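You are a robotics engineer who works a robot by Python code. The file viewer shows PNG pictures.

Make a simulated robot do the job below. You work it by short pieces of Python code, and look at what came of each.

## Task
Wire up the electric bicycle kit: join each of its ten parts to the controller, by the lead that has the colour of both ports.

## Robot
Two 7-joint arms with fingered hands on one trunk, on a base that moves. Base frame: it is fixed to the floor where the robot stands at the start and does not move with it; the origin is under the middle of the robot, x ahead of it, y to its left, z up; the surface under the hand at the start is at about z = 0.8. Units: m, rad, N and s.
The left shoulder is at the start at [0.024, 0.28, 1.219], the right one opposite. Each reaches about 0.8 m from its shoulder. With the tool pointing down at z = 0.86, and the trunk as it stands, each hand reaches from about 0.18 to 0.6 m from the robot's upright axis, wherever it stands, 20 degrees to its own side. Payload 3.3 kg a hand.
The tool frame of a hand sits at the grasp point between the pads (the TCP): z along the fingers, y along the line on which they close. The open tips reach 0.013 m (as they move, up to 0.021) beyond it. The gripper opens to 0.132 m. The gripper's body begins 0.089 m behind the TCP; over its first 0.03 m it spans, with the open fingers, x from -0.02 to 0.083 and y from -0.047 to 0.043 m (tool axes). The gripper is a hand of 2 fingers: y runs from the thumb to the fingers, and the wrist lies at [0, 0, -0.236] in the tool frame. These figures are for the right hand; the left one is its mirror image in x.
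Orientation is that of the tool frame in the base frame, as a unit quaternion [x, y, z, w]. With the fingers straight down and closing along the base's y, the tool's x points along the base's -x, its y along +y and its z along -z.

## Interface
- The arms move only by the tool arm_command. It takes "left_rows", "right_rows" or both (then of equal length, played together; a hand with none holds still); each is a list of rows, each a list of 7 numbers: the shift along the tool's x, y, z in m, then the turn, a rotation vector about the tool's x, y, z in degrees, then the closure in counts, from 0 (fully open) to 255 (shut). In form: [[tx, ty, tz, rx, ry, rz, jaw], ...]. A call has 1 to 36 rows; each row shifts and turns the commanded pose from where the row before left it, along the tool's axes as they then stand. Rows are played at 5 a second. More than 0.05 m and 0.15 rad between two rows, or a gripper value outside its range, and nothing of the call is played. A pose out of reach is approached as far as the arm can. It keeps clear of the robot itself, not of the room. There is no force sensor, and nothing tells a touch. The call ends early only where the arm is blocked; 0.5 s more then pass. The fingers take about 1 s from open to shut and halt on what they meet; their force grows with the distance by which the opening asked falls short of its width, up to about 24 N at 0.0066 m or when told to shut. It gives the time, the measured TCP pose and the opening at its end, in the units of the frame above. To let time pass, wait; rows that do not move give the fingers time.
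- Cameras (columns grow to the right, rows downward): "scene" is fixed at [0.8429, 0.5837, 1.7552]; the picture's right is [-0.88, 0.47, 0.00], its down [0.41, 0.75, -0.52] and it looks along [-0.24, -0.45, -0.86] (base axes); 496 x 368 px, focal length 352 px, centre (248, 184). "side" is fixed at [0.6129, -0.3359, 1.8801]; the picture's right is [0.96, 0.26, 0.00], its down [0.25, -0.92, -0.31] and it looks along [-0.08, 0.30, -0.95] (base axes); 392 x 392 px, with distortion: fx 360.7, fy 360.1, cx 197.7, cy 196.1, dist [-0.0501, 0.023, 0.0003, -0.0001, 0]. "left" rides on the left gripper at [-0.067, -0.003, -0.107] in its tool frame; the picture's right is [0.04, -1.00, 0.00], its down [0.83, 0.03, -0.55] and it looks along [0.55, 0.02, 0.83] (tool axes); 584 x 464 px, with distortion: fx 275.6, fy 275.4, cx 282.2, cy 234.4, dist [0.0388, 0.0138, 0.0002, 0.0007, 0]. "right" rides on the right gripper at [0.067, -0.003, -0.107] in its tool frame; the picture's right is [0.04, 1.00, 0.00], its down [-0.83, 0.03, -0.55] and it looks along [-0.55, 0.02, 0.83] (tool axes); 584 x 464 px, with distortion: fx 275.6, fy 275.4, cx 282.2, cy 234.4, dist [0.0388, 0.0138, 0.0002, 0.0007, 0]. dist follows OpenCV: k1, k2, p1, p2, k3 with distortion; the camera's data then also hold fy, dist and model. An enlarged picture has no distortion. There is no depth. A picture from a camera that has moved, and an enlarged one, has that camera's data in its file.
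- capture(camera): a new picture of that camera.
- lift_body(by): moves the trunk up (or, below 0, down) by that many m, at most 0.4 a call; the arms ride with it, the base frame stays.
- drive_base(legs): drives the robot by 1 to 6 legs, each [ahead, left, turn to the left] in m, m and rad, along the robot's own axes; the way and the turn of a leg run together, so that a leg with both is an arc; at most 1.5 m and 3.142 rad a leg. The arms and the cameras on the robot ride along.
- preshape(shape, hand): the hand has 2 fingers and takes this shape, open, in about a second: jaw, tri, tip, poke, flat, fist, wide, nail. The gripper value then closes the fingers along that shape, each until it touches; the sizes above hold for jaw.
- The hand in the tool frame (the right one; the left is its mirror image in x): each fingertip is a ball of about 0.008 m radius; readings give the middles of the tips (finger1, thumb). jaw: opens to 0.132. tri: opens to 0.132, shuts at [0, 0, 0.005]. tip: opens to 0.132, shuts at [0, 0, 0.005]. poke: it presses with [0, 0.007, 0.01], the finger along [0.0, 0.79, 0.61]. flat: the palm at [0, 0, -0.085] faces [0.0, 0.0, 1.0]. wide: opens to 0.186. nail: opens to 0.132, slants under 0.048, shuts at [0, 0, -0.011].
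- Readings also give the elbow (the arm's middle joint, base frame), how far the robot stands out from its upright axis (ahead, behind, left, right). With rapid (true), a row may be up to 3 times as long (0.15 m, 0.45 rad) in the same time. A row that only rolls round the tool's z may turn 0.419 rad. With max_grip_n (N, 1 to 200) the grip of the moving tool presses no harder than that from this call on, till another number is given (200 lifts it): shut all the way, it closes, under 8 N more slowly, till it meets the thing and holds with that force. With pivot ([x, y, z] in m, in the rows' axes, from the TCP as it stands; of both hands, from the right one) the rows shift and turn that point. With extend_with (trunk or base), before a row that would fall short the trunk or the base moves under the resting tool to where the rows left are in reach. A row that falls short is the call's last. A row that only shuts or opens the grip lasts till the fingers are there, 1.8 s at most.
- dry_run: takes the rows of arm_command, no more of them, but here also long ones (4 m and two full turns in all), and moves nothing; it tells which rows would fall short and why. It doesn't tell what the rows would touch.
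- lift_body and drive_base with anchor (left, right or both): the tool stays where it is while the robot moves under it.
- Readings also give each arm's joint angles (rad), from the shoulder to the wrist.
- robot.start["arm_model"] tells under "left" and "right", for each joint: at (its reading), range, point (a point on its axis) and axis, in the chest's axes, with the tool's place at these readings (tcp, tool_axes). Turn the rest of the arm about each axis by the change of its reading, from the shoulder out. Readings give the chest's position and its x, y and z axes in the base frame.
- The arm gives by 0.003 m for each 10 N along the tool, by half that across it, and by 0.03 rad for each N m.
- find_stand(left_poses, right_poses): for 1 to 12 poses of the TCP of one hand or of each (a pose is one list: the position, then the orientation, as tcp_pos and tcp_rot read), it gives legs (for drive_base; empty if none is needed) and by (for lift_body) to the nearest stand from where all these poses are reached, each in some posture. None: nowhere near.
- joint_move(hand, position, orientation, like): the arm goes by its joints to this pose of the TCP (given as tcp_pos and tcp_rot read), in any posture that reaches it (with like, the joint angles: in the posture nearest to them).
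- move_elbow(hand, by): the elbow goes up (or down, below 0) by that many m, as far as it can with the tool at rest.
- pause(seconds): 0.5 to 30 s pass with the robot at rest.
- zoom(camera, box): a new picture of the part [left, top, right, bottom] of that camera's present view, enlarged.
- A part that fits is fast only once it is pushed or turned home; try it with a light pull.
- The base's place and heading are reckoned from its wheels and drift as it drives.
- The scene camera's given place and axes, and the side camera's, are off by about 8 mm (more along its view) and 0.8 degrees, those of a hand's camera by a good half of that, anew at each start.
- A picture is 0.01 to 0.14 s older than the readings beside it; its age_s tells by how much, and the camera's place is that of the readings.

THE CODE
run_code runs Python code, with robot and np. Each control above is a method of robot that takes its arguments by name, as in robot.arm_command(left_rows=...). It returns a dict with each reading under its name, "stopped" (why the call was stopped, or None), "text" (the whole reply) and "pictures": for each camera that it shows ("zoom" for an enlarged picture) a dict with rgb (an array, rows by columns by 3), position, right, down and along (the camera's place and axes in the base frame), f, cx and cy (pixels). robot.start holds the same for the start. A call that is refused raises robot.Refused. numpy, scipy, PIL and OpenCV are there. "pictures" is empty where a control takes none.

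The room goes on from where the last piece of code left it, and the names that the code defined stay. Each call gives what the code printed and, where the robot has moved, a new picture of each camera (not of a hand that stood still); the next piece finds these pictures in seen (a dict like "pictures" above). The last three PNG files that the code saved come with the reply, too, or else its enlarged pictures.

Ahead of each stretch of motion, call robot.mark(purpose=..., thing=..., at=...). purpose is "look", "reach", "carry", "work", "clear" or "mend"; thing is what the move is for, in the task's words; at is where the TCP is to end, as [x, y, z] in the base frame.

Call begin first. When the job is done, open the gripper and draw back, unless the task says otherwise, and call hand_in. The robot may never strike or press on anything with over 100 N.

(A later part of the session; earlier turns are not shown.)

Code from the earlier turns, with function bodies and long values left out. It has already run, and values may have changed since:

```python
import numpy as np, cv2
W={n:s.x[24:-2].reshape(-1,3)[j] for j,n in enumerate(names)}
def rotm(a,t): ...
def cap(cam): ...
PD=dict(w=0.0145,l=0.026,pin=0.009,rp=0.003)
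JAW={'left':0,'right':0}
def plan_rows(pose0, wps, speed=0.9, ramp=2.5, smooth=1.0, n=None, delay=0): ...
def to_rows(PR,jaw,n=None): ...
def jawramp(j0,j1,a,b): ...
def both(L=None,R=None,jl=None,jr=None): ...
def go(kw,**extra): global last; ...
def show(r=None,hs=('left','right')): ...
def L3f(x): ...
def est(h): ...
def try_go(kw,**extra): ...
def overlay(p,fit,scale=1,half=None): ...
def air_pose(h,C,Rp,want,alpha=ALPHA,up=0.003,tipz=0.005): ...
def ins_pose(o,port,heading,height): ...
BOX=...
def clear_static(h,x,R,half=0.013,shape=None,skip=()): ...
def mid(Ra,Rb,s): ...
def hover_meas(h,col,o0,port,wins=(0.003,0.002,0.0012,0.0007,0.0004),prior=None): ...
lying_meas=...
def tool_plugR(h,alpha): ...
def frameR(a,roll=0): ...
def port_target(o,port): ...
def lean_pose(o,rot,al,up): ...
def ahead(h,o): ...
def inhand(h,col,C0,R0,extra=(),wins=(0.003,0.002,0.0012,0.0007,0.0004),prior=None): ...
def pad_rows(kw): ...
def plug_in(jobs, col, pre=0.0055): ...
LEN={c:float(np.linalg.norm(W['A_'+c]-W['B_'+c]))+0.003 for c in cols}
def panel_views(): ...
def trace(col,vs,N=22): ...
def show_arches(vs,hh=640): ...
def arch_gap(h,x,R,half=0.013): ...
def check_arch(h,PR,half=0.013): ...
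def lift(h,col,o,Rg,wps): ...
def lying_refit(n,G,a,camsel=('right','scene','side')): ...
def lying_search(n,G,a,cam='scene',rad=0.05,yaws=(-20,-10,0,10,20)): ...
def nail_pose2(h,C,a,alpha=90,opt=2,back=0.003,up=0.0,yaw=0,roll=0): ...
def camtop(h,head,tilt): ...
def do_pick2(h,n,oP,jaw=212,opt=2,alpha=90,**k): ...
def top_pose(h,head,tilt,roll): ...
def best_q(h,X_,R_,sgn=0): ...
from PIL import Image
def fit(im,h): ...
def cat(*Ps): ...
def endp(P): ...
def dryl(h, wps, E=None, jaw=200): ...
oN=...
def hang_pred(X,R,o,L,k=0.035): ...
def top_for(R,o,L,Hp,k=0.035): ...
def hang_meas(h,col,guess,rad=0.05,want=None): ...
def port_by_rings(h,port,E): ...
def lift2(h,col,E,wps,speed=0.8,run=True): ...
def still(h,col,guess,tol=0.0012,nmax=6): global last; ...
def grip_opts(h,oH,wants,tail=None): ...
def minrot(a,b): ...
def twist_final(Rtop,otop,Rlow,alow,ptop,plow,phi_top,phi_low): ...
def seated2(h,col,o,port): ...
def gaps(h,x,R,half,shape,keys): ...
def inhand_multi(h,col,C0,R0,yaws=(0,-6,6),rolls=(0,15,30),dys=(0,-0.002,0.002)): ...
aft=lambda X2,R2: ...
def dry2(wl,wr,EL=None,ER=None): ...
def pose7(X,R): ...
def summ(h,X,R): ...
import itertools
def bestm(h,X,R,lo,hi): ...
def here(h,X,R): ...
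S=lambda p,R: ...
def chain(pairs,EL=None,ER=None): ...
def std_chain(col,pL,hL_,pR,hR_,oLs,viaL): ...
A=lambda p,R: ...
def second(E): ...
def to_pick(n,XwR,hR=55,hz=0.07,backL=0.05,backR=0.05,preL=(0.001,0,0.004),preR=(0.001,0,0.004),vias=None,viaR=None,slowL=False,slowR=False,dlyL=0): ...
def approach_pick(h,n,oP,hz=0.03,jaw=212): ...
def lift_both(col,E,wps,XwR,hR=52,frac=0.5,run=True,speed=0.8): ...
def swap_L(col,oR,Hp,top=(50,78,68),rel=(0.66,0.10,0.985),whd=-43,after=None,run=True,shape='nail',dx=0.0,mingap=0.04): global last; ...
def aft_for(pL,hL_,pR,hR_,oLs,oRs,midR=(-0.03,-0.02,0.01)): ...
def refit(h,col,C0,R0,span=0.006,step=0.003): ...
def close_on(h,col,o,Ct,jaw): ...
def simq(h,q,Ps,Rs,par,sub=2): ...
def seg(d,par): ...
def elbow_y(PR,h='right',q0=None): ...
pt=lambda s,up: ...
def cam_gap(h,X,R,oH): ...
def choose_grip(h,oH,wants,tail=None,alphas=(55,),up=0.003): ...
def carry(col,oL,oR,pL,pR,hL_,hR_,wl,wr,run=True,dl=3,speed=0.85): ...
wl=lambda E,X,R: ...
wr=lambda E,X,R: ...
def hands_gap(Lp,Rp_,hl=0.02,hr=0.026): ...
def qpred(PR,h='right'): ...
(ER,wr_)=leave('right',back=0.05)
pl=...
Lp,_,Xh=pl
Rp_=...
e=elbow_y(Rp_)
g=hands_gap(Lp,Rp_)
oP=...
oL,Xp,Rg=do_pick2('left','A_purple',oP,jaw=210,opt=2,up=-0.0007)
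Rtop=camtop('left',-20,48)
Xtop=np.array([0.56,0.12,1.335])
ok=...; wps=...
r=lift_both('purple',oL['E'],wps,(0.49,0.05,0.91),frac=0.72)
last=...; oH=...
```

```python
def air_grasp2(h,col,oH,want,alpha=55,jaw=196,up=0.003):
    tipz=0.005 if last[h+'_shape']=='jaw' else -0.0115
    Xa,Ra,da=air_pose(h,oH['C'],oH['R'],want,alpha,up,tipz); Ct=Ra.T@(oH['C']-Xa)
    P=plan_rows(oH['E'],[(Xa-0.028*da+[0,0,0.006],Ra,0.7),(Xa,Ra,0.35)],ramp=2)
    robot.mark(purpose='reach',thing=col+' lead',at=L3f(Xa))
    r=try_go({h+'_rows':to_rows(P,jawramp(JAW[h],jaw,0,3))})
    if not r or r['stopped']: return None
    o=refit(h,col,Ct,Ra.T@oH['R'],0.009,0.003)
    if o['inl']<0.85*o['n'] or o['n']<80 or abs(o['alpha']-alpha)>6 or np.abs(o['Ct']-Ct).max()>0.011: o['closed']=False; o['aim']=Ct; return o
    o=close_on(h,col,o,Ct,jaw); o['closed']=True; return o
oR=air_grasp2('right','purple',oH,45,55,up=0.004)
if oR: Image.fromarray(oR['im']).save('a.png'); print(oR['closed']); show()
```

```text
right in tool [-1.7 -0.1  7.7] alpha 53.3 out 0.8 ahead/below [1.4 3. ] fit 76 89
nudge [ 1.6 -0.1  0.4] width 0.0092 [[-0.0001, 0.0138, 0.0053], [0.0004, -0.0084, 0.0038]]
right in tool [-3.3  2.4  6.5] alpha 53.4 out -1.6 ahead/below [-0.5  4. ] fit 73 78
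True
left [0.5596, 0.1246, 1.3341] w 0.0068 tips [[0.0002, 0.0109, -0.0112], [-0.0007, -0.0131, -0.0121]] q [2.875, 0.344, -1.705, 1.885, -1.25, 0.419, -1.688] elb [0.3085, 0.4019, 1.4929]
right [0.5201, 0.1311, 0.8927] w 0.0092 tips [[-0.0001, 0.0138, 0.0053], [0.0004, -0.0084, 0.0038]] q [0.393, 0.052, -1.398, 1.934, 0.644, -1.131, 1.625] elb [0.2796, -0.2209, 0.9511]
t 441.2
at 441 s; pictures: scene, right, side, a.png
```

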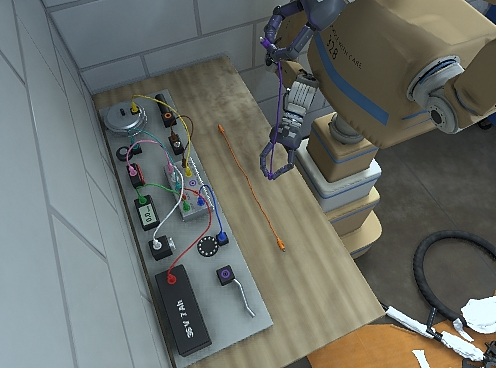

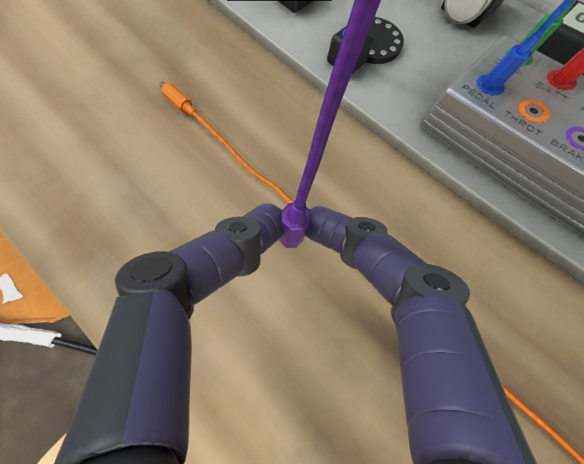

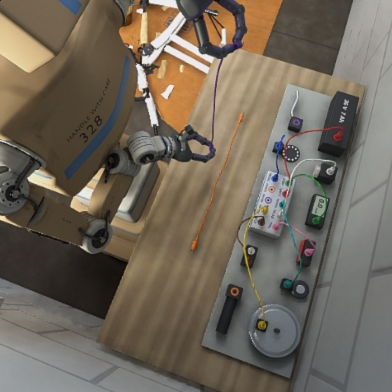

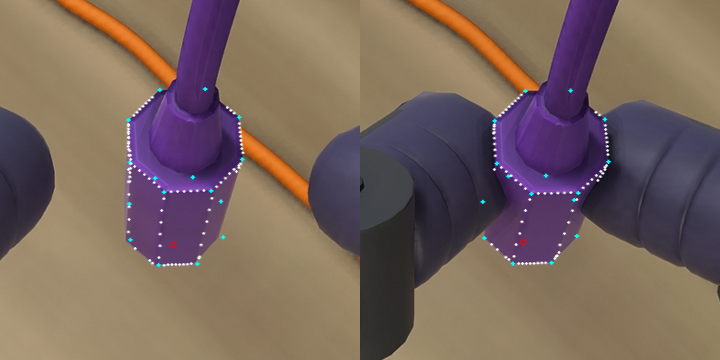

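```python
for hh_ in (-14,-10,-6,-2,2):
    X_,R_=ins_pose(oR,W['C_purple'],hh_,-0.01); print(hh_,[(round(c[0]*1000,1),c[1]) for c in (clear_static('right',X_,R_,hf,'jaw') for hf in(0.011,0.017))],[(round(g[0]*1000),g[1]) for g in (arch_gap('right',X_+[0,0,dz],R_) for dz in(0,0.03,0.06,0.09))],best_q('right',X_,R_,1))
for hh_ in (-20,-10,0,10):
    X_,R_=ins_pose(oN,W['P_purple'],hh_,-0.01); print(hh_,clear_static('left',X_,R_,0.013,'nail'),arch_gap('left',X_+[0,0,0.03],R_),best_q('left',X_,R_,-1))
print(BOX['brake'])
Hp=np.array([0.595,0.015,0.878]); ER=est('right')
for top in ((45,88,65),(50,78,68)):
    Rt2=top_pose('right',*top); X2,th=top_for(Rt2,oR,LEN['purple'],Hp)
    P1=plan_rows(ER,[(np.array([0.585,0.03,0.95]),mid(ER[1],Rt2,0.15)),(X2*[1,1,0]+[-0.01,-0.01,1.09],mid(ER[1],Rt2,0.6)),(X2,Rt2)],speed=0.8)
    XiR,RiR=ins_pose(oR,W['C_purple'],-6,0.02)
    P2=plan_rows(endp(P1),[(np.array([0.70,0.02,1.10]),mid(Rt2,RiR,0.55)),(XiR+[-0.03,0.012,0.05],RiR),(XiR,RiR)],speed=0.85)
    elbow_y(cat(P1,P2)); print(top,dryl('right',[(p,R) for p,R in zip(*[a[1::2] for a in cat(P1,P2)])]+[(XiR-[0,0,0.03],RiR)]))
Image.fromarray(np.zeros((8,8,3),np.uint8)).save('a.png')
```

```text
-14 [(np.float64(7.0), 'C_yellow'), (np.float64(3.1), 'C_yellow')] [(12, 'yellow'), (10, 'yellow'), (16, 'blue'), (15, 'white')] (array([ 0.93, -0.23, -1.44,  0.98,  0.27, -1.32,  2.81]), np.float64(0.17), array([ 0.4 , -0.15,  1.05]))
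-10 [(np.float64(5.5), 'C_yellow'), (np.float64(1.2), 'C_yellow')] [(10, 'yellow'), (9, 'yellow'), (18, 'yellow'), (16, 'white')] (array([ 0.91, -0.17, -1.43,  1.06,  0.26, -1.29,  2.77]), np.float64(0.23), array([ 0.4 , -0.16,  1.04]))
-6 [(np.float64(3.6), 'C_yellow'), (np.float64(-0.5), 'C_yellow')] [(8, 'yellow'), (7, 'yellow'), (17, 'yellow'), (17, 'white')] (array([ 0.87, -0.14, -1.38,  1.13,  0.34, -1.24,  2.61]), np.float64(0.27), array([ 0.39, -0.18,  1.03]))
-2 [(np.float64(1.9), 'C_yellow'), (np.float64(-2.2), 'C_yellow')] [(6, 'yellow'), (5, 'yellow'), (16, 'yellow'), (18, 'white')] (array([ 0.88, -0.07, -1.37,  1.2 ,  0.22, -1.21,  2.66]), np.float64(0.33), array([ 0.39, -0.19,  1.03]))
2 [(np.float64(0.1), 'C_yellow'), (np.float64(-4.0), 'C_yellow')] [(5, 'yellow'), (3, 'yellow'), (15, 'yellow'), (19, 'white')] (array([ 0.84, -0.04, -1.32,  1.25,  0.22, -1.15,  2.56]), np.float64(0.36), array([ 0.39, -0.2 ,  1.03]))
-20 (np.float64(0.007656743447805876), 'brake') (np.float64(0.04698941707698362), 'blue') (array([ 1.52,  0.76, -2.4 ,  1.54,  0.2 , -0.44, -2.84]), np.float64(0.16), array([0.46, 0.5 , 1.18]))
-10 (np.float64(0.007656743447805876), 'brake') (np.float64(0.03906120311747274), 'blue') (array([ 1.34,  0.81, -2.04,  1.59,  0.02, -0.66, -2.88]), np.float64(0.12), array([0.45, 0.51, 1.15]))
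0 (np.float64(0.007656743447805876), 'brake') (np.float64(0.03385125333977061), 'blue') (array([ 1.49,  0.66, -2.25,  1.6 , -0.13, -0.86, -2.48]), np.float64(0.32), array([0.47, 0.47, 1.18]))
10 (np.float64(0.007656743447805876), 'brake') (np.float64(0.03245898317107597), 'blue') (array([ 1.34,  0.63, -1.95,  1.56, -0.4 , -1.03, -2.37]), np.float64(0.62), array([0.47, 0.46, 1.15]))
(array([0.706, 0.357, 0.7  ]), array([0.756, 0.512, 0.842]))
elbow y [-0.224 -0.266 -0.308 -0.325 -0.339 -0.344 -0.343 -0.341 -0.339 -0.325 -0.301 -0.273 -0.26  -0.226 -0.19  -0.159 -0.165] min -0.344
(45, 88, 65) ok
elbow y [-0.224 -0.267 -0.304 -0.32  -0.332 -0.337 -0.334 -0.332 -0.331 -0.322 -0.305 -0.286 -0.278 -0.267 -0.24  -0.208 -0.19  -0.186] min -0.337
(50, 78, 68) ok
at 441 s; pictures: scene, side, a.png
```

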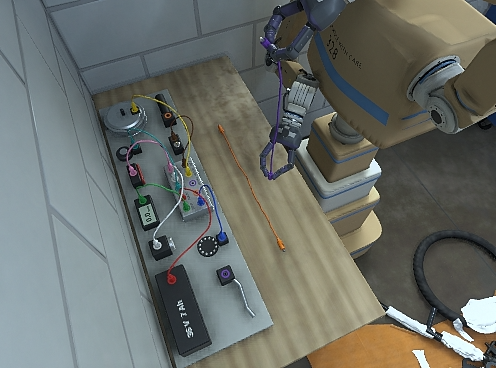

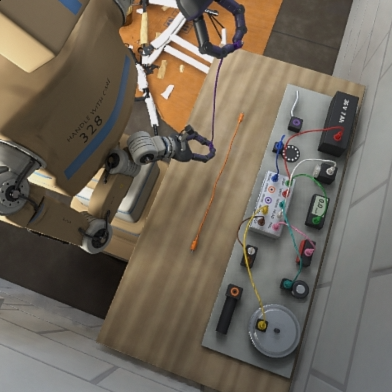

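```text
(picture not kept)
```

```python
r=swap_L('purple',oR,Hp,top=(48,82,66),rel=(0.66,0.115,0.985),dx=-0.06,after=aft_for('P_purple',0,'C_purple',-10,oN,oR,(0.0,0.01,0.01))); oH=None
if r and not r['stopped']:
    show(hs=('left',)); print(r['stands out']); last=robot.pause(seconds=4.0); oH=still('left','purple',Hp+[0.005,-0.005,-0.008])
    if oH:
        XiL,RiL=ins_pose(oN,W['P_purple'],0,0.02)
        ch=choose_grip('left',oH,(-45,-60,-20),lambda X,R:[(np.array([0.62,0.14,0.92]),mid(R,RiL,0.5)),(XiL-[0.07,0,-0.02],RiL),(XiL,RiL)],alphas=(55,60)); print(ch)
        Image.fromarray(oH['im']).save('a.png')
```

```text
[0.6673, 0.0056, 1.2703] [0.5544, 0.0529, 0.8944] every row is in reach
left 
rows 16 hands gap 86 11 L (165, 'C_blue', 16) R (82, 'table', 0) span [0.41 0.38 0.32 0.24 0.17 0.15 0.2  0.29 0.33]
after ok
left [0.6009, 0.1138, 0.986] w 0.0069 tips [[0.0003, 0.0095, -0.0112], [-0.0001, -0.0131, -0.0122]] q [2.129, 0.108, -2.039, 2.079, -1.066, -0.241, -1.391] elb [0.4768, 0.3225, 1.3591]
right [0.6669, 0.0041, 1.271] w 0.0088 tips [[0.0, 0.0131, 0.0043], [0.0004, -0.0084, 0.0038]] q [1.213, 0.281, -0.391, 1.922, -1.236, -0.511, 2.012] elb [0.4346, -0.3136, 1.1413]
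t 445.4
left [0.5536, 0.0525, 0.8941] w 0.0345 tips [[0.0003, 0.0261, -0.0112], [-0.0006, -0.0271, -0.0115]] q [1.656, 0.194, -2.534, 2.197, 0.36, -1.131, -2.866] elb [0.5122, 0.352, 1.2127]
t 449.3
[0.522, 0.304, 0.388, 0.415]
hanging purple score 0.78 [0.609 0.008 0.867] vs guess [ 9. -2. -3.] tilt [-16.   -7.8] flat 16 122 126 sd [0.3 0.2 0.4 4.6 5.8 8.6]
hanging purple score 0.82 [0.609 0.008 0.867] vs guess [-0.  0.  0.] tilt [-16.   -7.9] flat 16 124 126 sd [0.2 0.1 0.4 4.4 6.5 8.3]
  option -30 55 ok camera gap 14 static 54
(-45, 55)
at 454 s; pictures: scene, right, left, side, a.png
```

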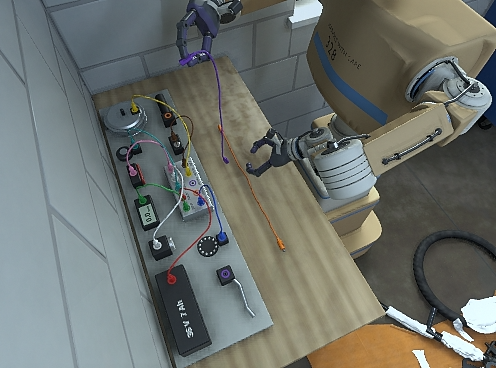

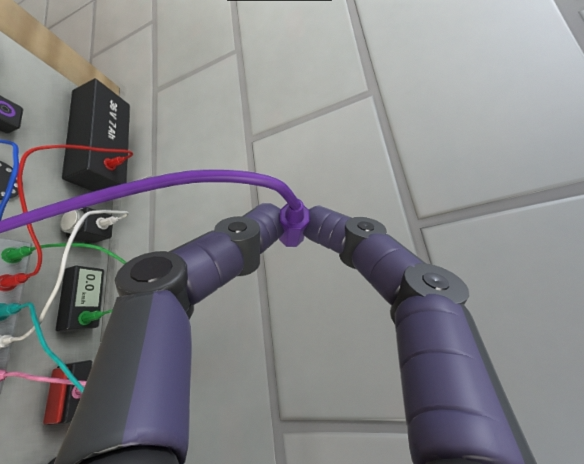

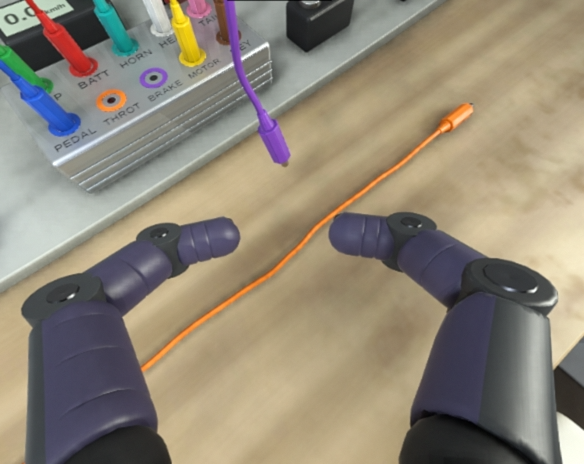

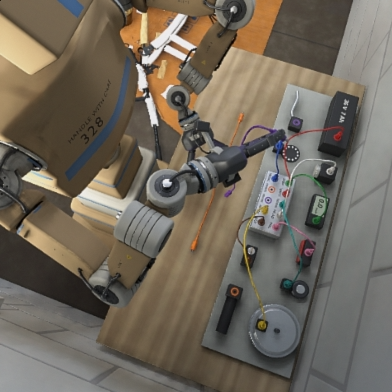

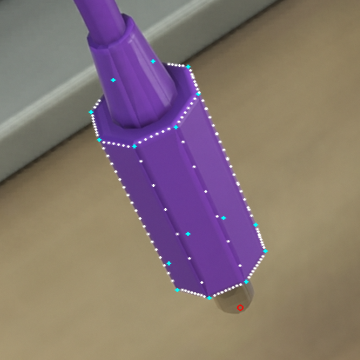

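```python
oL=air_grasp2('left','purple',oH,-35,57,jaw=192)
if oL: Image.fromarray(oL['im']).save('a.png'); print(oL['closed']); show()
if oL and oL['closed']:
    wl=lambda E,X,R:[(np.array([0.615,0.12,0.93]),mid(E[1],R,0.4)),(np.array([0.665,0.28,0.95]),mid(E[1],R,0.85)),(X+[-0.035,0.005,0.025],R)]
    wr=lambda E,X,R:[(np.array([0.725,0.035,1.17]),mid(E[1],R,0.45)),(np.array([0.725,0.03,1.03]),mid(E[1],R,0.9)),(X+[-0.003,0.003,0.05],R)]
    carry('purple',oL,oR,'P_purple','C_purple',0,-10,wl,wr,dl=5,run=False)
```

```text
left in tool [  1.1   1.9 -10. ] alpha 57.6 out -0.6 ahead/below [-0.1  1.2] fit 115 115
nudge [-1.4  1.9 -0.1] width 0.0 [[-0.0002, 0.0059, -0.0101], [-0.0005, -0.0079, -0.0111]]
left in tool [ -7.3  -0.1 -28.1] alpha 68.7 out 5.2 ahead/below [-13.9 -12.7] fit 50 67
True
left [0.6173, 0.0047, 0.8627] w 0.0 tips [[-0.0002, 0.0059, -0.0101], [-0.0005, -0.0079, -0.0111]] q [1.492, 0.173, -2.091, 1.799, -0.384, -0.838, -2.192] elb [0.5114, 0.3406, 1.1744]
right [0.6669, 0.0042, 1.271] w 0.0089 tips [[0.0007, 0.0115, 0.0042], [-0.0005, -0.0103, 0.0042]] q [1.22, 0.281, -0.391, 1.92, -1.241, -0.51, 2.018] elb [0.4334, -0.3135, 1.1413]
t 458.1
rows 20 hands gap 158 20 L (20, 'brake', 15) R (14, 'C_yellow', 20) span [0.38 0.35 0.3  0.29 0.3  0.32 0.33 0.32 0.3  0.29 0.29]
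left arch gap 33 blue 13 end 34
right arch gap 9 yellow 20 end 9
elbow y [-0.314 -0.298 -0.272 -0.255 -0.253 -0.237 -0.212 -0.188 -0.176 -0.172] min -0.314
left hand would fall short: row 9, 10, 11, 12, 13, 14 (row 9: joint 3 at its end (1 is at the shoulder); short by 0.005 m and 0.0 rad; another posture of the arm reaches the last pose; with extend_wit
at 461 s; pictures: scene, left, side, a.png
```

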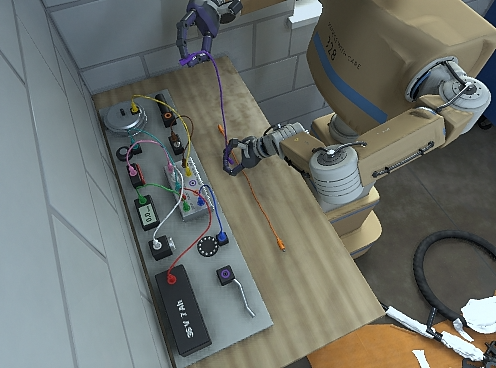

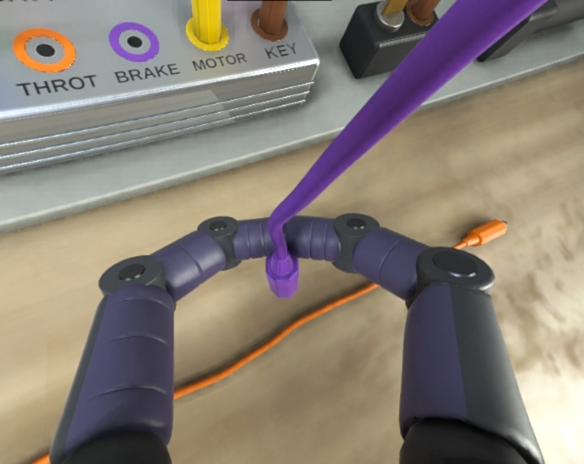

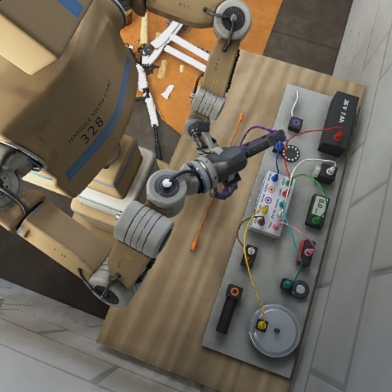

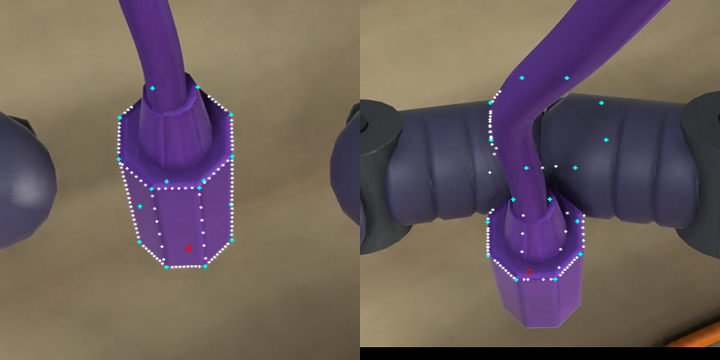

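```python
robot.mark(purpose='mend',thing='purple lead',at=L3f(est('left')[0]))
go({'left_rows':[[0]*6+[203.0]]}); last=robot.pause(seconds=2.0)
Ct=np.array([0,0,-0.0115])+0.003*tool_plugR('left',57)[:,2]
o1=refit('left','purple',Ct,tool_plugR('left',57),0.009,0.003)
Image.fromarray(np.hstack([fit(o1['im'],464),cap('left')['rgb']])).save('a.png'); show(hs=('left',))
```

```text
left in tool [  9.5   1.7 -16.8] alpha 46.9 out -1.6 ahead/below [-10.1   4.1] fit 93 107
left [0.6173, 0.0047, 0.8627] w 0.0263 tips [[-0.0004, 0.0206, -0.0117], [-0.0006, -0.0223, -0.0126]] q [1.492, 0.173, -2.091, 1.799, -0.384, -0.838, -2.192] elb [0.5114, 0.3406, 1.1744]
t 464.9
at 465 s; pictures: scene, left, side, a.png
```

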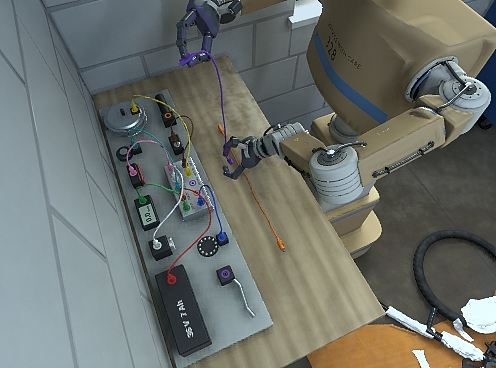

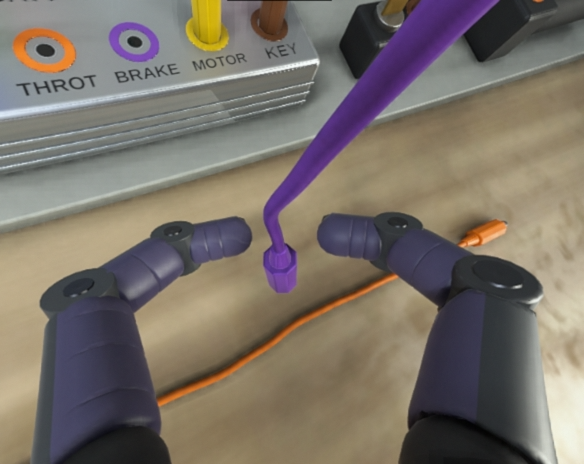

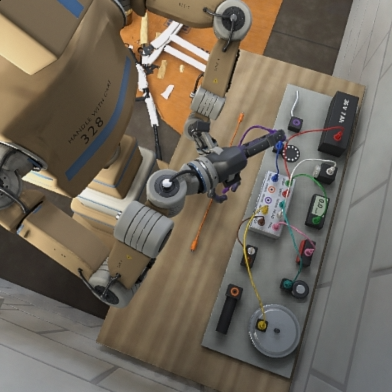

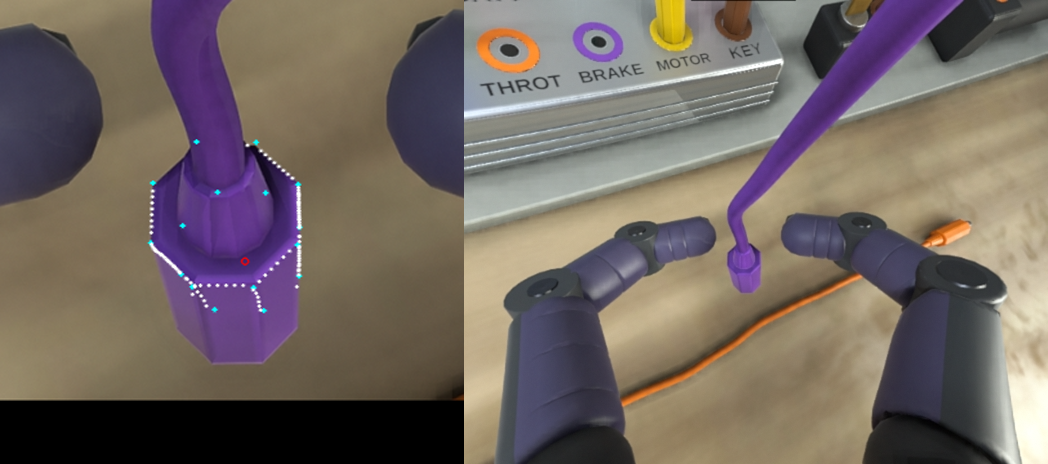

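```python
a57=tool_plugR('left',57)[:,2]; dfw=np.array([0,0,1.])-a57[2]*a57; dfw/=np.linalg.norm(dfw)
o1=refit('left','purple',Ct-0.013*dfw,tool_plugR('left',57),0.006,0.003)
last=robot.pause(seconds=0.6)
o=refit('left','purple',o1['Ct'],o1['Rt'],0.009,0.003); print(np.round((o['Ct']-o1['Ct'])*1000,1))
Image.fromarray(np.hstack([o1['im'],o['im']])).save('a.png')
```

```text
left in tool [ 10.9   1.9 -19.4] alpha 59.4 out -0.6 ahead/below [-12.    6.1] fit 102 105
left in tool [ 10.9   1.9 -19.4] alpha 59.3 out -0.5 ahead/below [-12.    6.1] fit 103 106
[-0. -0. -0.]
at 466 s; pictures: scene, side, a.png
```

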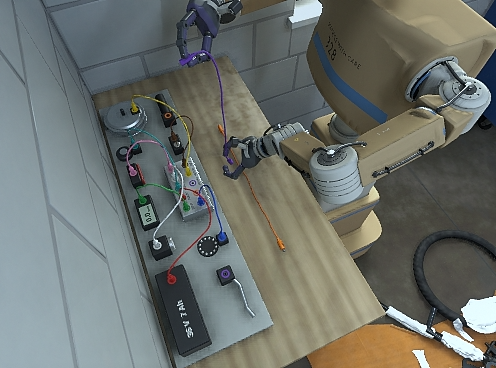

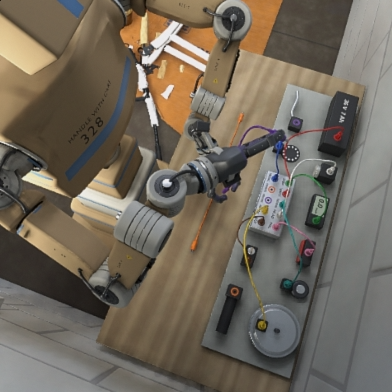

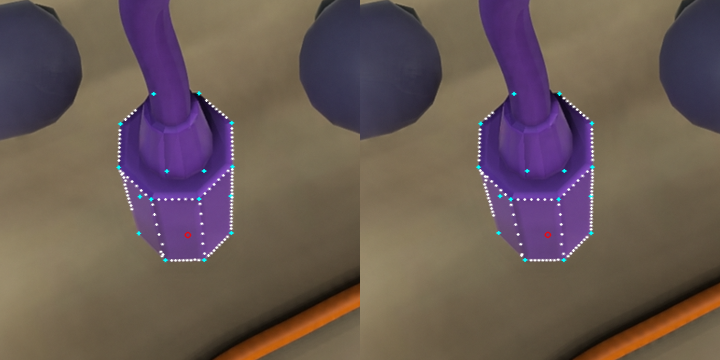

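```python
Ct2=Ct+0.0008*dfw; d=o['Ct']-Ct2
go({'left_rows':[[float(x) for x in d/2]+[0,0,0,207.0]]*2+[[0]*6+[207.0]]})
o=refit('left','purple',Ct2,o['Rt'],0.006,0.003)
if o['inl']>0.85*o['n'] and o['n']>80 and np.abs(o['Ct']-Ct2).max()<0.005:
    oL=close_on('left','purple',o,Ct2,207); Image.fromarray(oL['im']).save('a.png')
else: Image.fromarray(o['im']).save('a.png')
show(hs=('left',))
```

```text
left in tool [ 3.   0.1 -9.5] alpha 59.5 out -0.5 ahead/below [0.3 2.9] fit 115 115
nudge [ 0.9  0.1 -0.3] width 0.0085 [[0.0001, 0.0099, -0.0126], [-0.0008, -0.0131, -0.0132]]
left in tool [  1.   -1.  -11.8] alpha 60.0 out -0.9 ahead/below [0.2 1.7] fit 88 93
left [0.6054, 0.0146, 0.8622] w 0.0085 tips [[0.0001, 0.0099, -0.0126], [-0.0008, -0.0131, -0.0132]] q [1.491, 0.194, -2.103, 1.859, -0.377, -0.881, -2.19] elb [0.5118, 0.3444, 1.1772]
t 468.1
at 468 s; pictures: scene, left, side, a.png
```

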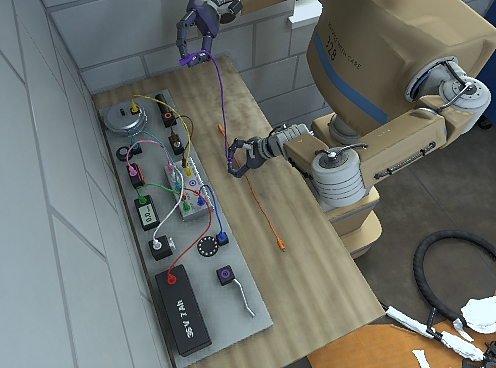

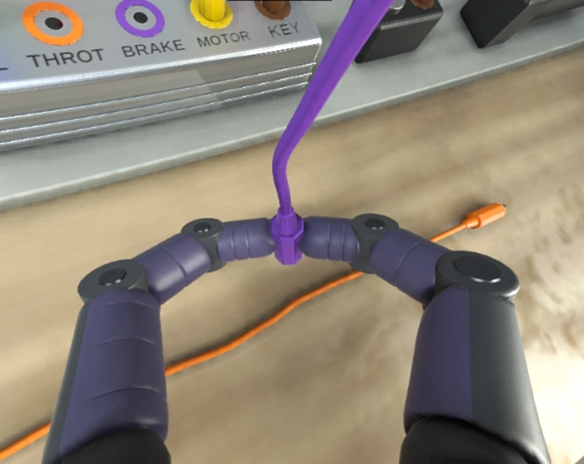

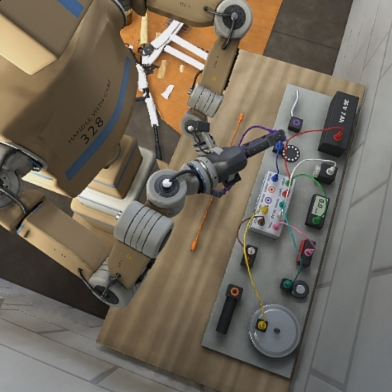

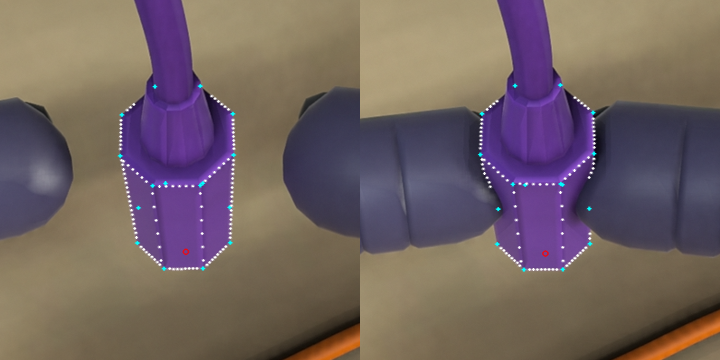

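```python
wr=lambda E,X,R:[(np.array([0.725,0.035,1.17]),mid(E[1],R,0.45)),(np.array([0.725,0.03,1.03]),mid(E[1],R,0.9)),(X+[-0.003,0.003,0.05],R)]
for hL_,a1,a2 in((5,0.5,0.9),(10,0.6,0.95),(15,0.6,0.95)):
    wl=lambda E,X,R:[(np.array([0.625,0.13,0.915]),mid(E[1],R,a1)),(np.array([0.675,0.28,0.925]),mid(E[1],R,a2)),(X+[-0.035,0.0,0.02],R)]
    print(hL_); carry('purple',oL,oR,'P_purple','C_purple',hL_,-10,wl,wr,dl=5,run=False)
Image.fromarray(np.zeros((8,8,3),np.uint8)).save('a.png')
```

```text
5
rows 20 hands gap 133 20 L (35, 'brake', 15) R (14, 'C_yellow', 20) span [0.39 0.37 0.33 0.31 0.31 0.32 0.33 0.32 0.3  0.29 0.29]
left arch gap 32 blue 14 end 32
right arch gap 9 yellow 20 end 9
elbow y [-0.314 -0.298 -0.272 -0.255 -0.253 -0.237 -0.212 -0.188 -0.176 -0.172] min -0.314
every row is in reach
left 
10
rows 20 hands gap 117 20 L (35, 'brake', 15) R (14, 'C_yellow', 20) span [0.39 0.37 0.33 0.31 0.31 0.32 0.33 0.32 0.3  0.29 0.29]
left arch gap 30 blue 13 end 32
right arch gap 9 yellow 20 end 9
elbow y [-0.314 -0.298 -0.272 -0.255 -0.253 -0.237 -0.212 -0.188 -0.176 -0.172] min -0.314
every row is in reach
left 
15
rows 20 hands gap 102 20 L (35, 'brake', 15) R (14, 'C_yellow', 20) span [0.39 0.37 0.33 0.3  0.3  0.32 0.33 0.32 0.3  0.29 0.29]
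left arch gap 28 blue 12 end 32
right arch gap 9 yellow 20 end 9
elbow y [-0.314 -0.298 -0.272 -0.255 -0.253 -0.237 -0.212 -0.188 -0.176 -0.172] min -0.314
every row is in reach
left
at 468 s; pictures: scene, side, a.png
```

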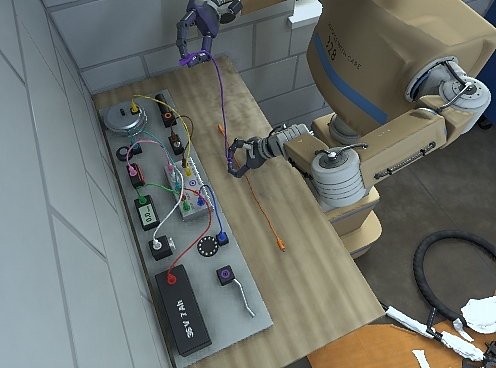

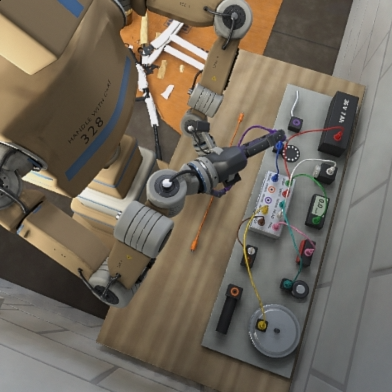

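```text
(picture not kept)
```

```python
wl=lambda E,X,R:[(np.array([0.625,0.13,0.93]),mid(E[1],R,0.5)),(np.array([0.69,0.28,0.965]),mid(E[1],R,0.9)),(X+[-0.005,0.0,0.05],R)]
wr=lambda E,X,R:[(np.array([0.73,0.07,1.20]),mid(E[1],R,0.45),0.7),(np.array([0.75,0.05,1.08]),mid(E[1],R,0.9),0.7),(X+[0.0,0.003,0.06],R)]
hh=carry('purple',oL,oR,'P_purple','C_purple',5,-10,wl,wr,dl=6,run=False)
Image.fromarray(np.zeros((8,8,3),np.uint8)).save('a.png')
```

```text
rows 27 hands gap 133 27 L (35, 'brake', 21) R (14, 'C_yellow', 27) span [0.39 0.38 0.35 0.32 0.3  0.29 0.29 0.3  0.32 0.33 0.32 0.3  0.29 0.29]
left arch gap 32 blue 21 end 32
right arch gap 9 yellow 27 end 9
elbow y [-0.314 -0.299 -0.275 -0.251 -0.233 -0.222 -0.213 -0.2   -0.184 -0.168 -0.167 -0.174 -0.173 -0.171] min -0.314
every row is in reach
left
at 468 s; pictures: scene, side, a.png
```

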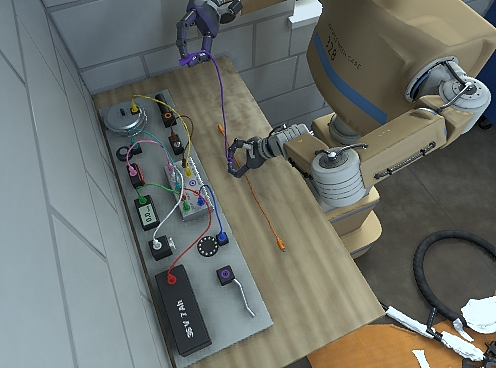

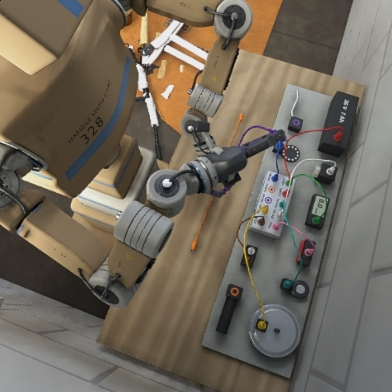

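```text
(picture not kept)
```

```python
wr=lambda E,X,R:[(np.array([0.73,0.07,1.20]),mid(E[1],R,0.45),0.7),(np.array([0.75,0.05,1.08]),mid(E[1],R,0.9),0.8),(X+[0.0,0.003,0.06],R)]
hh=carry('purple',oL,oR,'P_purple','C_purple',5,-10,wl,wr,dl=9)
```

```text
rows 26 hands gap 133 26 L (35, 'brake', 17) R (14, 'C_yellow', 26) span [0.39 0.38 0.34 0.31 0.31 0.31 0.33 0.34 0.34 0.33 0.31 0.29 0.29 0.29]
left arch gap 32 blue 17 end 32
right arch gap 9 yellow 26 end 9
elbow y [-0.315 -0.299 -0.276 -0.251 -0.234 -0.222 -0.211 -0.196 -0.178 -0.165 -0.172 -0.174 -0.172] min -0.315
every row is in reach
left 
left [0.7772, 0.3127, 0.8783] w 0.0072 tips [[0.0001, 0.0099, -0.0126], [-0.0003, -0.011, -0.0127]] q [1.525, 0.627, -2.258, 1.682, -0.176, -1.045, -2.379] elb [0.4799, 0.4667, 1.1881]
right [0.7301, 0.0273, 0.9] w 0.0094 tips [[-0.0002, 0.0122, 0.0046], [0.0005, -0.0084, 0.0028]] q [0.932, -0.148, -1.395, 1.168, 0.321, -1.367, 2.672] elb [0.4039, -0.1733, 1.0522]
t 474.4
[0.588, 0.304, 0.511, 0.337]
P_purple ring n 152 rms 0.03 s 1.0059 vs map [-0.95 -1.01  0.85]
left in tool [  1.6   -0.69 -11.33] alpha 60.6 out -1.0 fit 72 87 sd [ 0.11  0.1   0.29  4.67  4.04 11.54] tilt [-0.6 -0.5] tip-port [ 1.81 -1.34 16.54]
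C_purple ring n 210 rms 0.031 s 1.0061 vs map [ 0.09 -0.63  0.98]
right in tool [-2.72  1.06  5.09] alpha 52.4 out -7.4 fit 61 72 sd [ 0.11  0.18  0.48  4.64  6.94 14.72] tilt [2.1 5.5] tip-port [ 4.3   3.2  19.87]
at 474 s; pictures: scene, right, left, side, a.png
```

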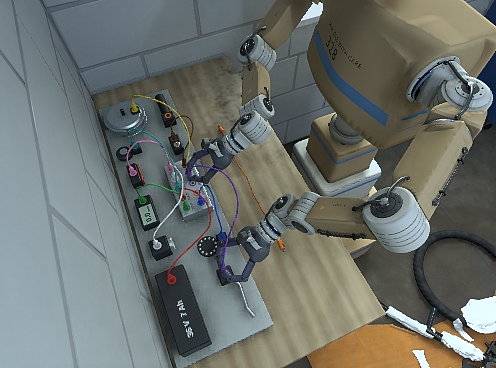

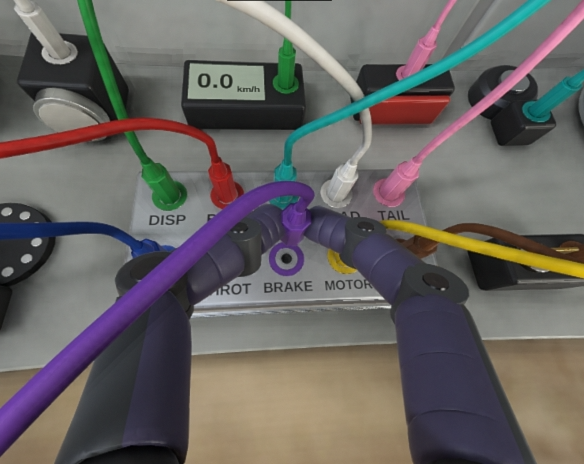

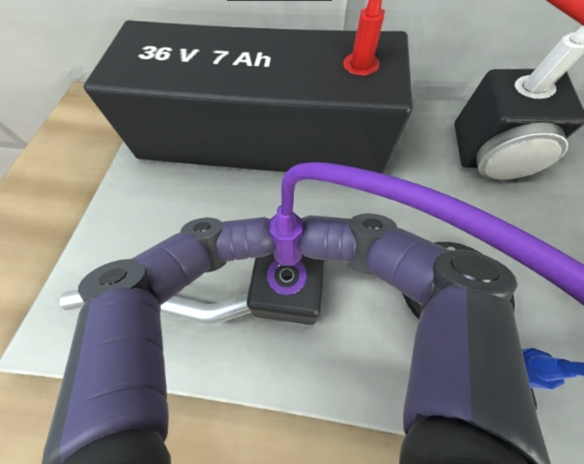

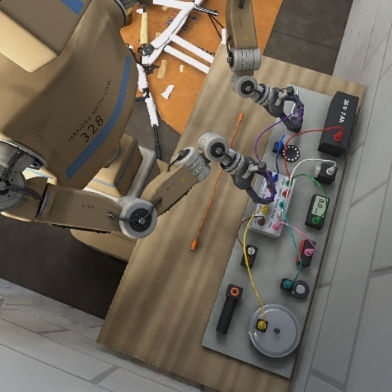

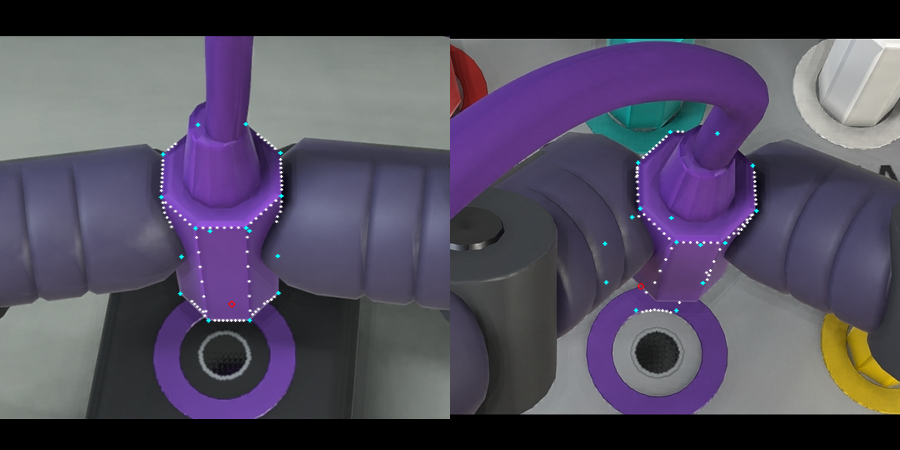

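```python
hL,hR=hh; best=None
for dx_,dz_ in itertools.product((0,0.0008,-0.0008),(0,-0.0008,0.0008)):
    o0=dict(Ct=oR['Ct']+[dx_,0,dz_],Rt=oR['Rt'])
    import io,contextlib
    with contextlib.redirect_stdout(io.StringIO()) as f_:
        o=hover_meas('right','purple',o0,'C_purple',wins=(0.0008,0.0005,0.0004),prior=np.array([0.002,0.002,0.002,0.03,0.03,0.1]))
    print(f_.getvalue().split('\n')[1])
    if best is None or o['inl']>best['inl']: best=o
hR=best; Image.fromarray(fit(hR['im'],700)).save('a.png')
```

```text
right in tool [-2.82  2.2   5.23] alpha 52.3 out -1.9 fit 56 67 sd [ 0.14  0.17  0.39  5.23 10.5  16.12] tilt [1.4 0. ] tip-port [ 3.89 -0.12 19.64]
right in tool [-2.79  2.18  5.16] alpha 52.3 out -1.9 fit 56 68 sd [ 0.14  0.17  0.39  5.39 10.44 15.95] tilt [1.4 0. ] tip-port [ 3.84 -0.09 19.7 ]
right in tool [-2.97  2.21  5.5 ] alpha 52.4 out -2.0 fit 60 69 sd [ 0.13  0.16  0.38  5.04 10.14 15.43] tilt [1.3 0.1] tip-port [ 3.96 -0.12 19.34]
right in tool [-3.72  1.94  6.91] alpha 53.4 out -4.4 fit 63 71 sd [ 0.09  0.16  0.4   4.46  6.01 13.96] tilt [0.7 2.7] tip-port [ 4.43  1.02 17.93]
right in tool [-2.8   2.18  5.23] alpha 52.2 out -2.0 fit 56 70 sd [ 0.14  0.17  0.39  5.34 10.3  15.58] tilt [1.5 0.1] tip-port [ 3.93 -0.08 19.66]
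right in tool [-2.35  2.42  7.28] alpha 53.5 out -1.1 fit 41 53 sd [ 0.14  0.28  0.83  5.93  5.2  19.7 ] tilt [ 0.1 -0.6] tip-port [ 5.23 -0.91 18.8 ]
right in tool [-2.84  2.19  5.26] alpha 52.3 out -1.9 fit 55 69 sd [ 0.14  0.17  0.39  5.17 10.44 15.92] tilt [1.4 0. ] tip-port [ 3.9  -0.12 19.62]
right in tool [-2.81  2.16  5.04] alpha 52.6 out -2.0 fit 53 69 sd [ 0.14  0.17  0.39  5.74 10.53 16.1 ] tilt [1.1 0.1] tip-port [ 3.6  -0.01 19.76]
right in tool [-2.84  2.14  5.31] alpha 52.1 out -2.2 fit 54 71 sd [ 0.14  0.16  0.39  4.76 10.86 15.81] tilt [1.6 0.3] tip-port [ 4.02  0.03 19.57]
at 474 s; pictures: a.png
```

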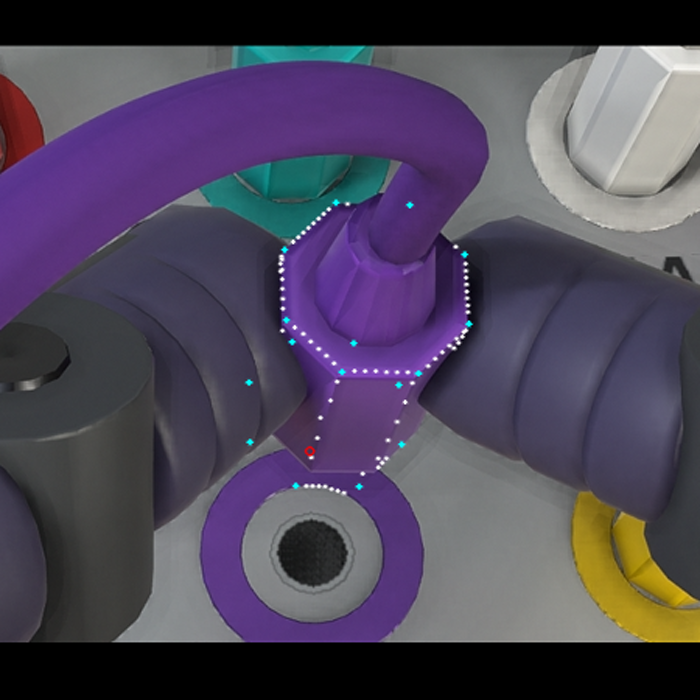

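```python
hR=hover_meas('right','purple',oR,'C_purple',wins=(0.0008,0.0005,0.0004),prior=np.array([0.002,0.002,0.002,0.03,0.03,0.1]))
Image.fromarray(np.hstack([fit(overlay(hR['z'],hR,2.5,0.016),700),fit(hR['z']['rgb'],700)])).save('a.png')
```

```text
C_purple ring n 210 rms 0.03 s 1.0061 vs map [ 0.09 -0.63  0.97]
right in tool [-2.85  2.18  5.28] alpha 52.3 out -2.0 fit 57 69 sd [ 0.14  0.17  0.39  5.22 10.29 15.63] tilt [1.4 0.1] tip-port [ 3.92 -0.08 19.59]
at 474 s; pictures: a.png
```

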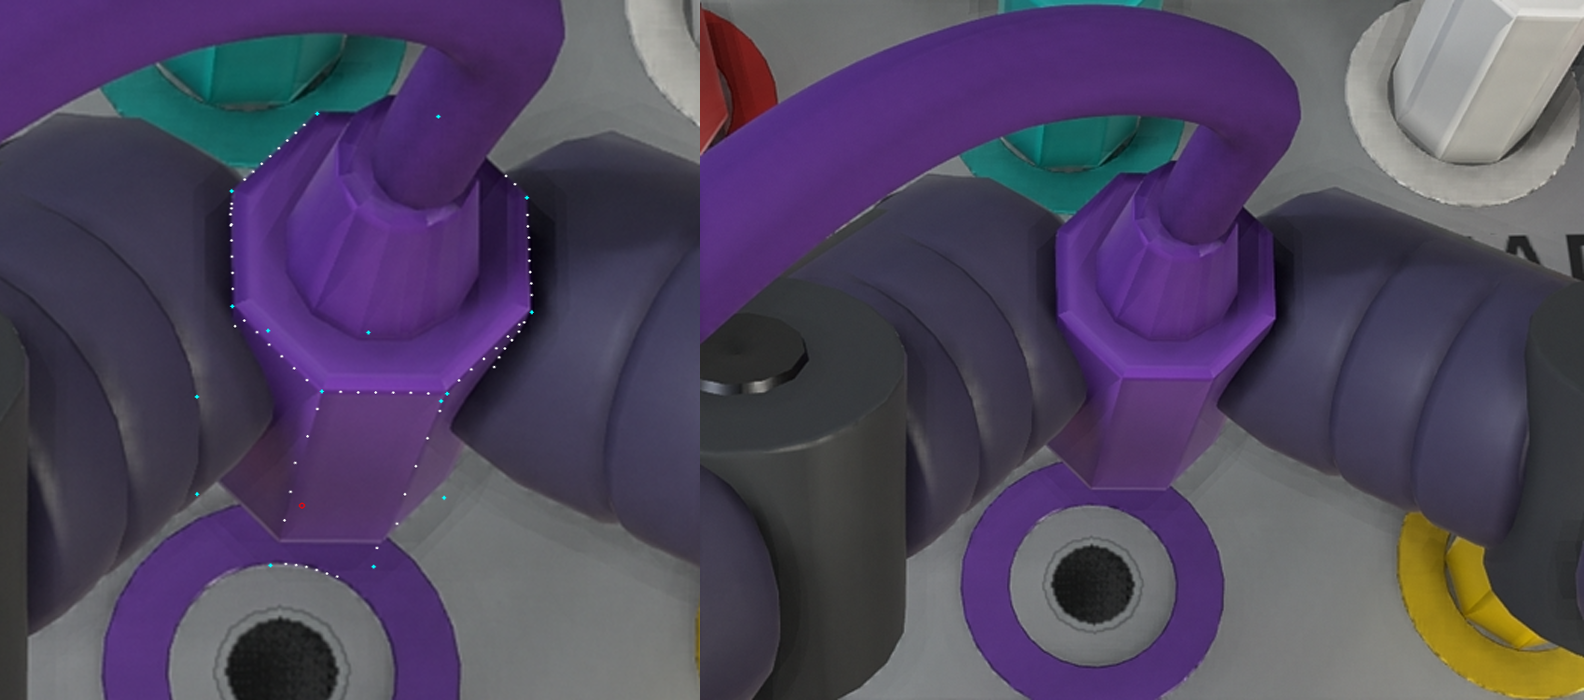

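```python
Rr=rotm([0,1,0],np.radians(2.4))@hR['Rt']; a=Rr[:,2]; print(np.degrees(np.arctan2(-a[0],a[2])))
top=hR['Ct']-hR['Rt'][:,2]*PD['l']/2; o0=dict(Ct=top+a*PD['l']/2,Rt=Rr)
h2=hover_meas('right','purple',o0,'C_purple',wins=(0.0004,0.0003),prior=np.array([0.002,0.002,0.002,0.01,0.01,0.1]))
Image.fromarray(fit(overlay(h2['z'],h2,2.5,0.016),700)).save('a.png')
```

```text
49.85876814468201
C_purple ring n 210 rms 0.031 s 1.006 vs map [ 0.09 -0.63  0.96]
right in tool [-2.73  2.3   6.13] alpha 49.8 out -1.7 fit 62 67 sd [ 0.11  0.18  0.4   6.64  6.68 13.  ] tilt [ 3.8 -0.5] tip-port [ 5.58 -0.58 19.23]
at 474 s; pictures: a.png
```

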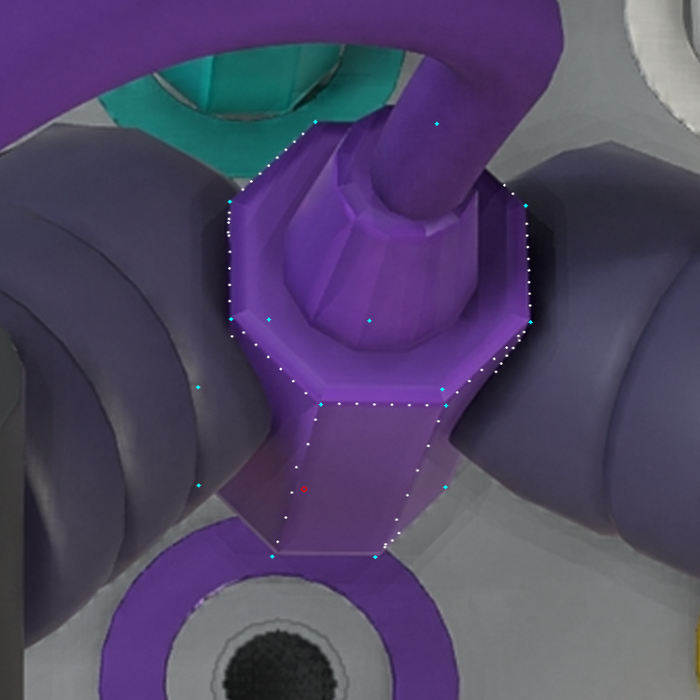

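```python
hR=h2; X_,R_=ins_pose(hR,W['C_purple'],-11,-0.01); cs=clear_static('right',X_,R_,0.011); print(cs,best_q('right',X_,R_,1))
if cs[0]>0.001:
    ok=plug_in({'left':(hL,'P_purple',5),'right':(hR,'C_purple',-11)},'purple'); print(ok); show()
    if ok: Image.fromarray(np.hstack([seated2('left','purple',hL,'P_purple'),seated2('right','purple',hR,'C_purple')])).save('a.png')
```

```text
(np.float64(0.005111628317986417), 'C_yellow') (array([ 0.88, -0.21, -1.31,  1.03,  0.31, -1.29,  2.62]), np.float64(0.19), array([ 0.39, -0.15,  1.04]))
left in tool [  1.5  -0.7 -11.4] alpha 58.5 out -0.9 ahead/below [0.2 2. ] fit 85 90
  entered? P_purple off [0.1 0.8 2.4] slip 0.1 tilt [1.8 0.3]
right in tool [-2.5  2.4  6.3] alpha 48.2 out -2.2 ahead/below [0.1 3.7] fit 75 83
  entered? C_purple off [-1.2  1.4  1. ] slip 0.1 tilt [1.8 0.1]
  moved left [  0.    0.9 -11. ]
P_purple gap mm 0.03 fit 83 88 rings 0 tilt [1.4 0.6]
  moved right [-1.  -1.3 -7.4]
C_purple gap mm 2.21 fit 45 51 rings 0 tilt [-1.   0.3]
True
left [0.7752, 0.3158, 0.8501] w 0.0072 tips [[0.0001, 0.0099, -0.0126], [-0.0003, -0.011, -0.0127]] q [1.456, 0.578, -2.316, 1.599, -0.037, -1.059, -2.433] elb [0.4842, 0.4541, 1.1647]
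right [0.7246, 0.0283, 0.8713] w 0.0095 tips [[-0.0002, 0.0122, 0.0046], [0.0005, -0.0084, 0.0028]] q [0.88, -0.187, -1.344, 1.072, 0.304, -1.312, 2.656] elb [0.3953, -0.1598, 1.0409]
t 477.5
left in tool [  0.7  -0.5 -11.9] alpha 59.3 out -0.6 ahead/below [0.3 1.1] fit 82 88
no ring; base-map [-0.7  0.3  0.5]
right in tool [-1.8  2.5  6.1] alpha 45.7 out -1.8 ahead/below [0.4 3. ] fit 67 74
C_purple ring n 26 s 0.922 base-ring [-3.18  1.64 11.31] base-X [0.17 0.06 0.  ] ring-map [ 2.7 -2.1 -9.3] tilt [ 4.5 -0.6]
at 477 s; pictures: scene, right, left, side, a.png
```

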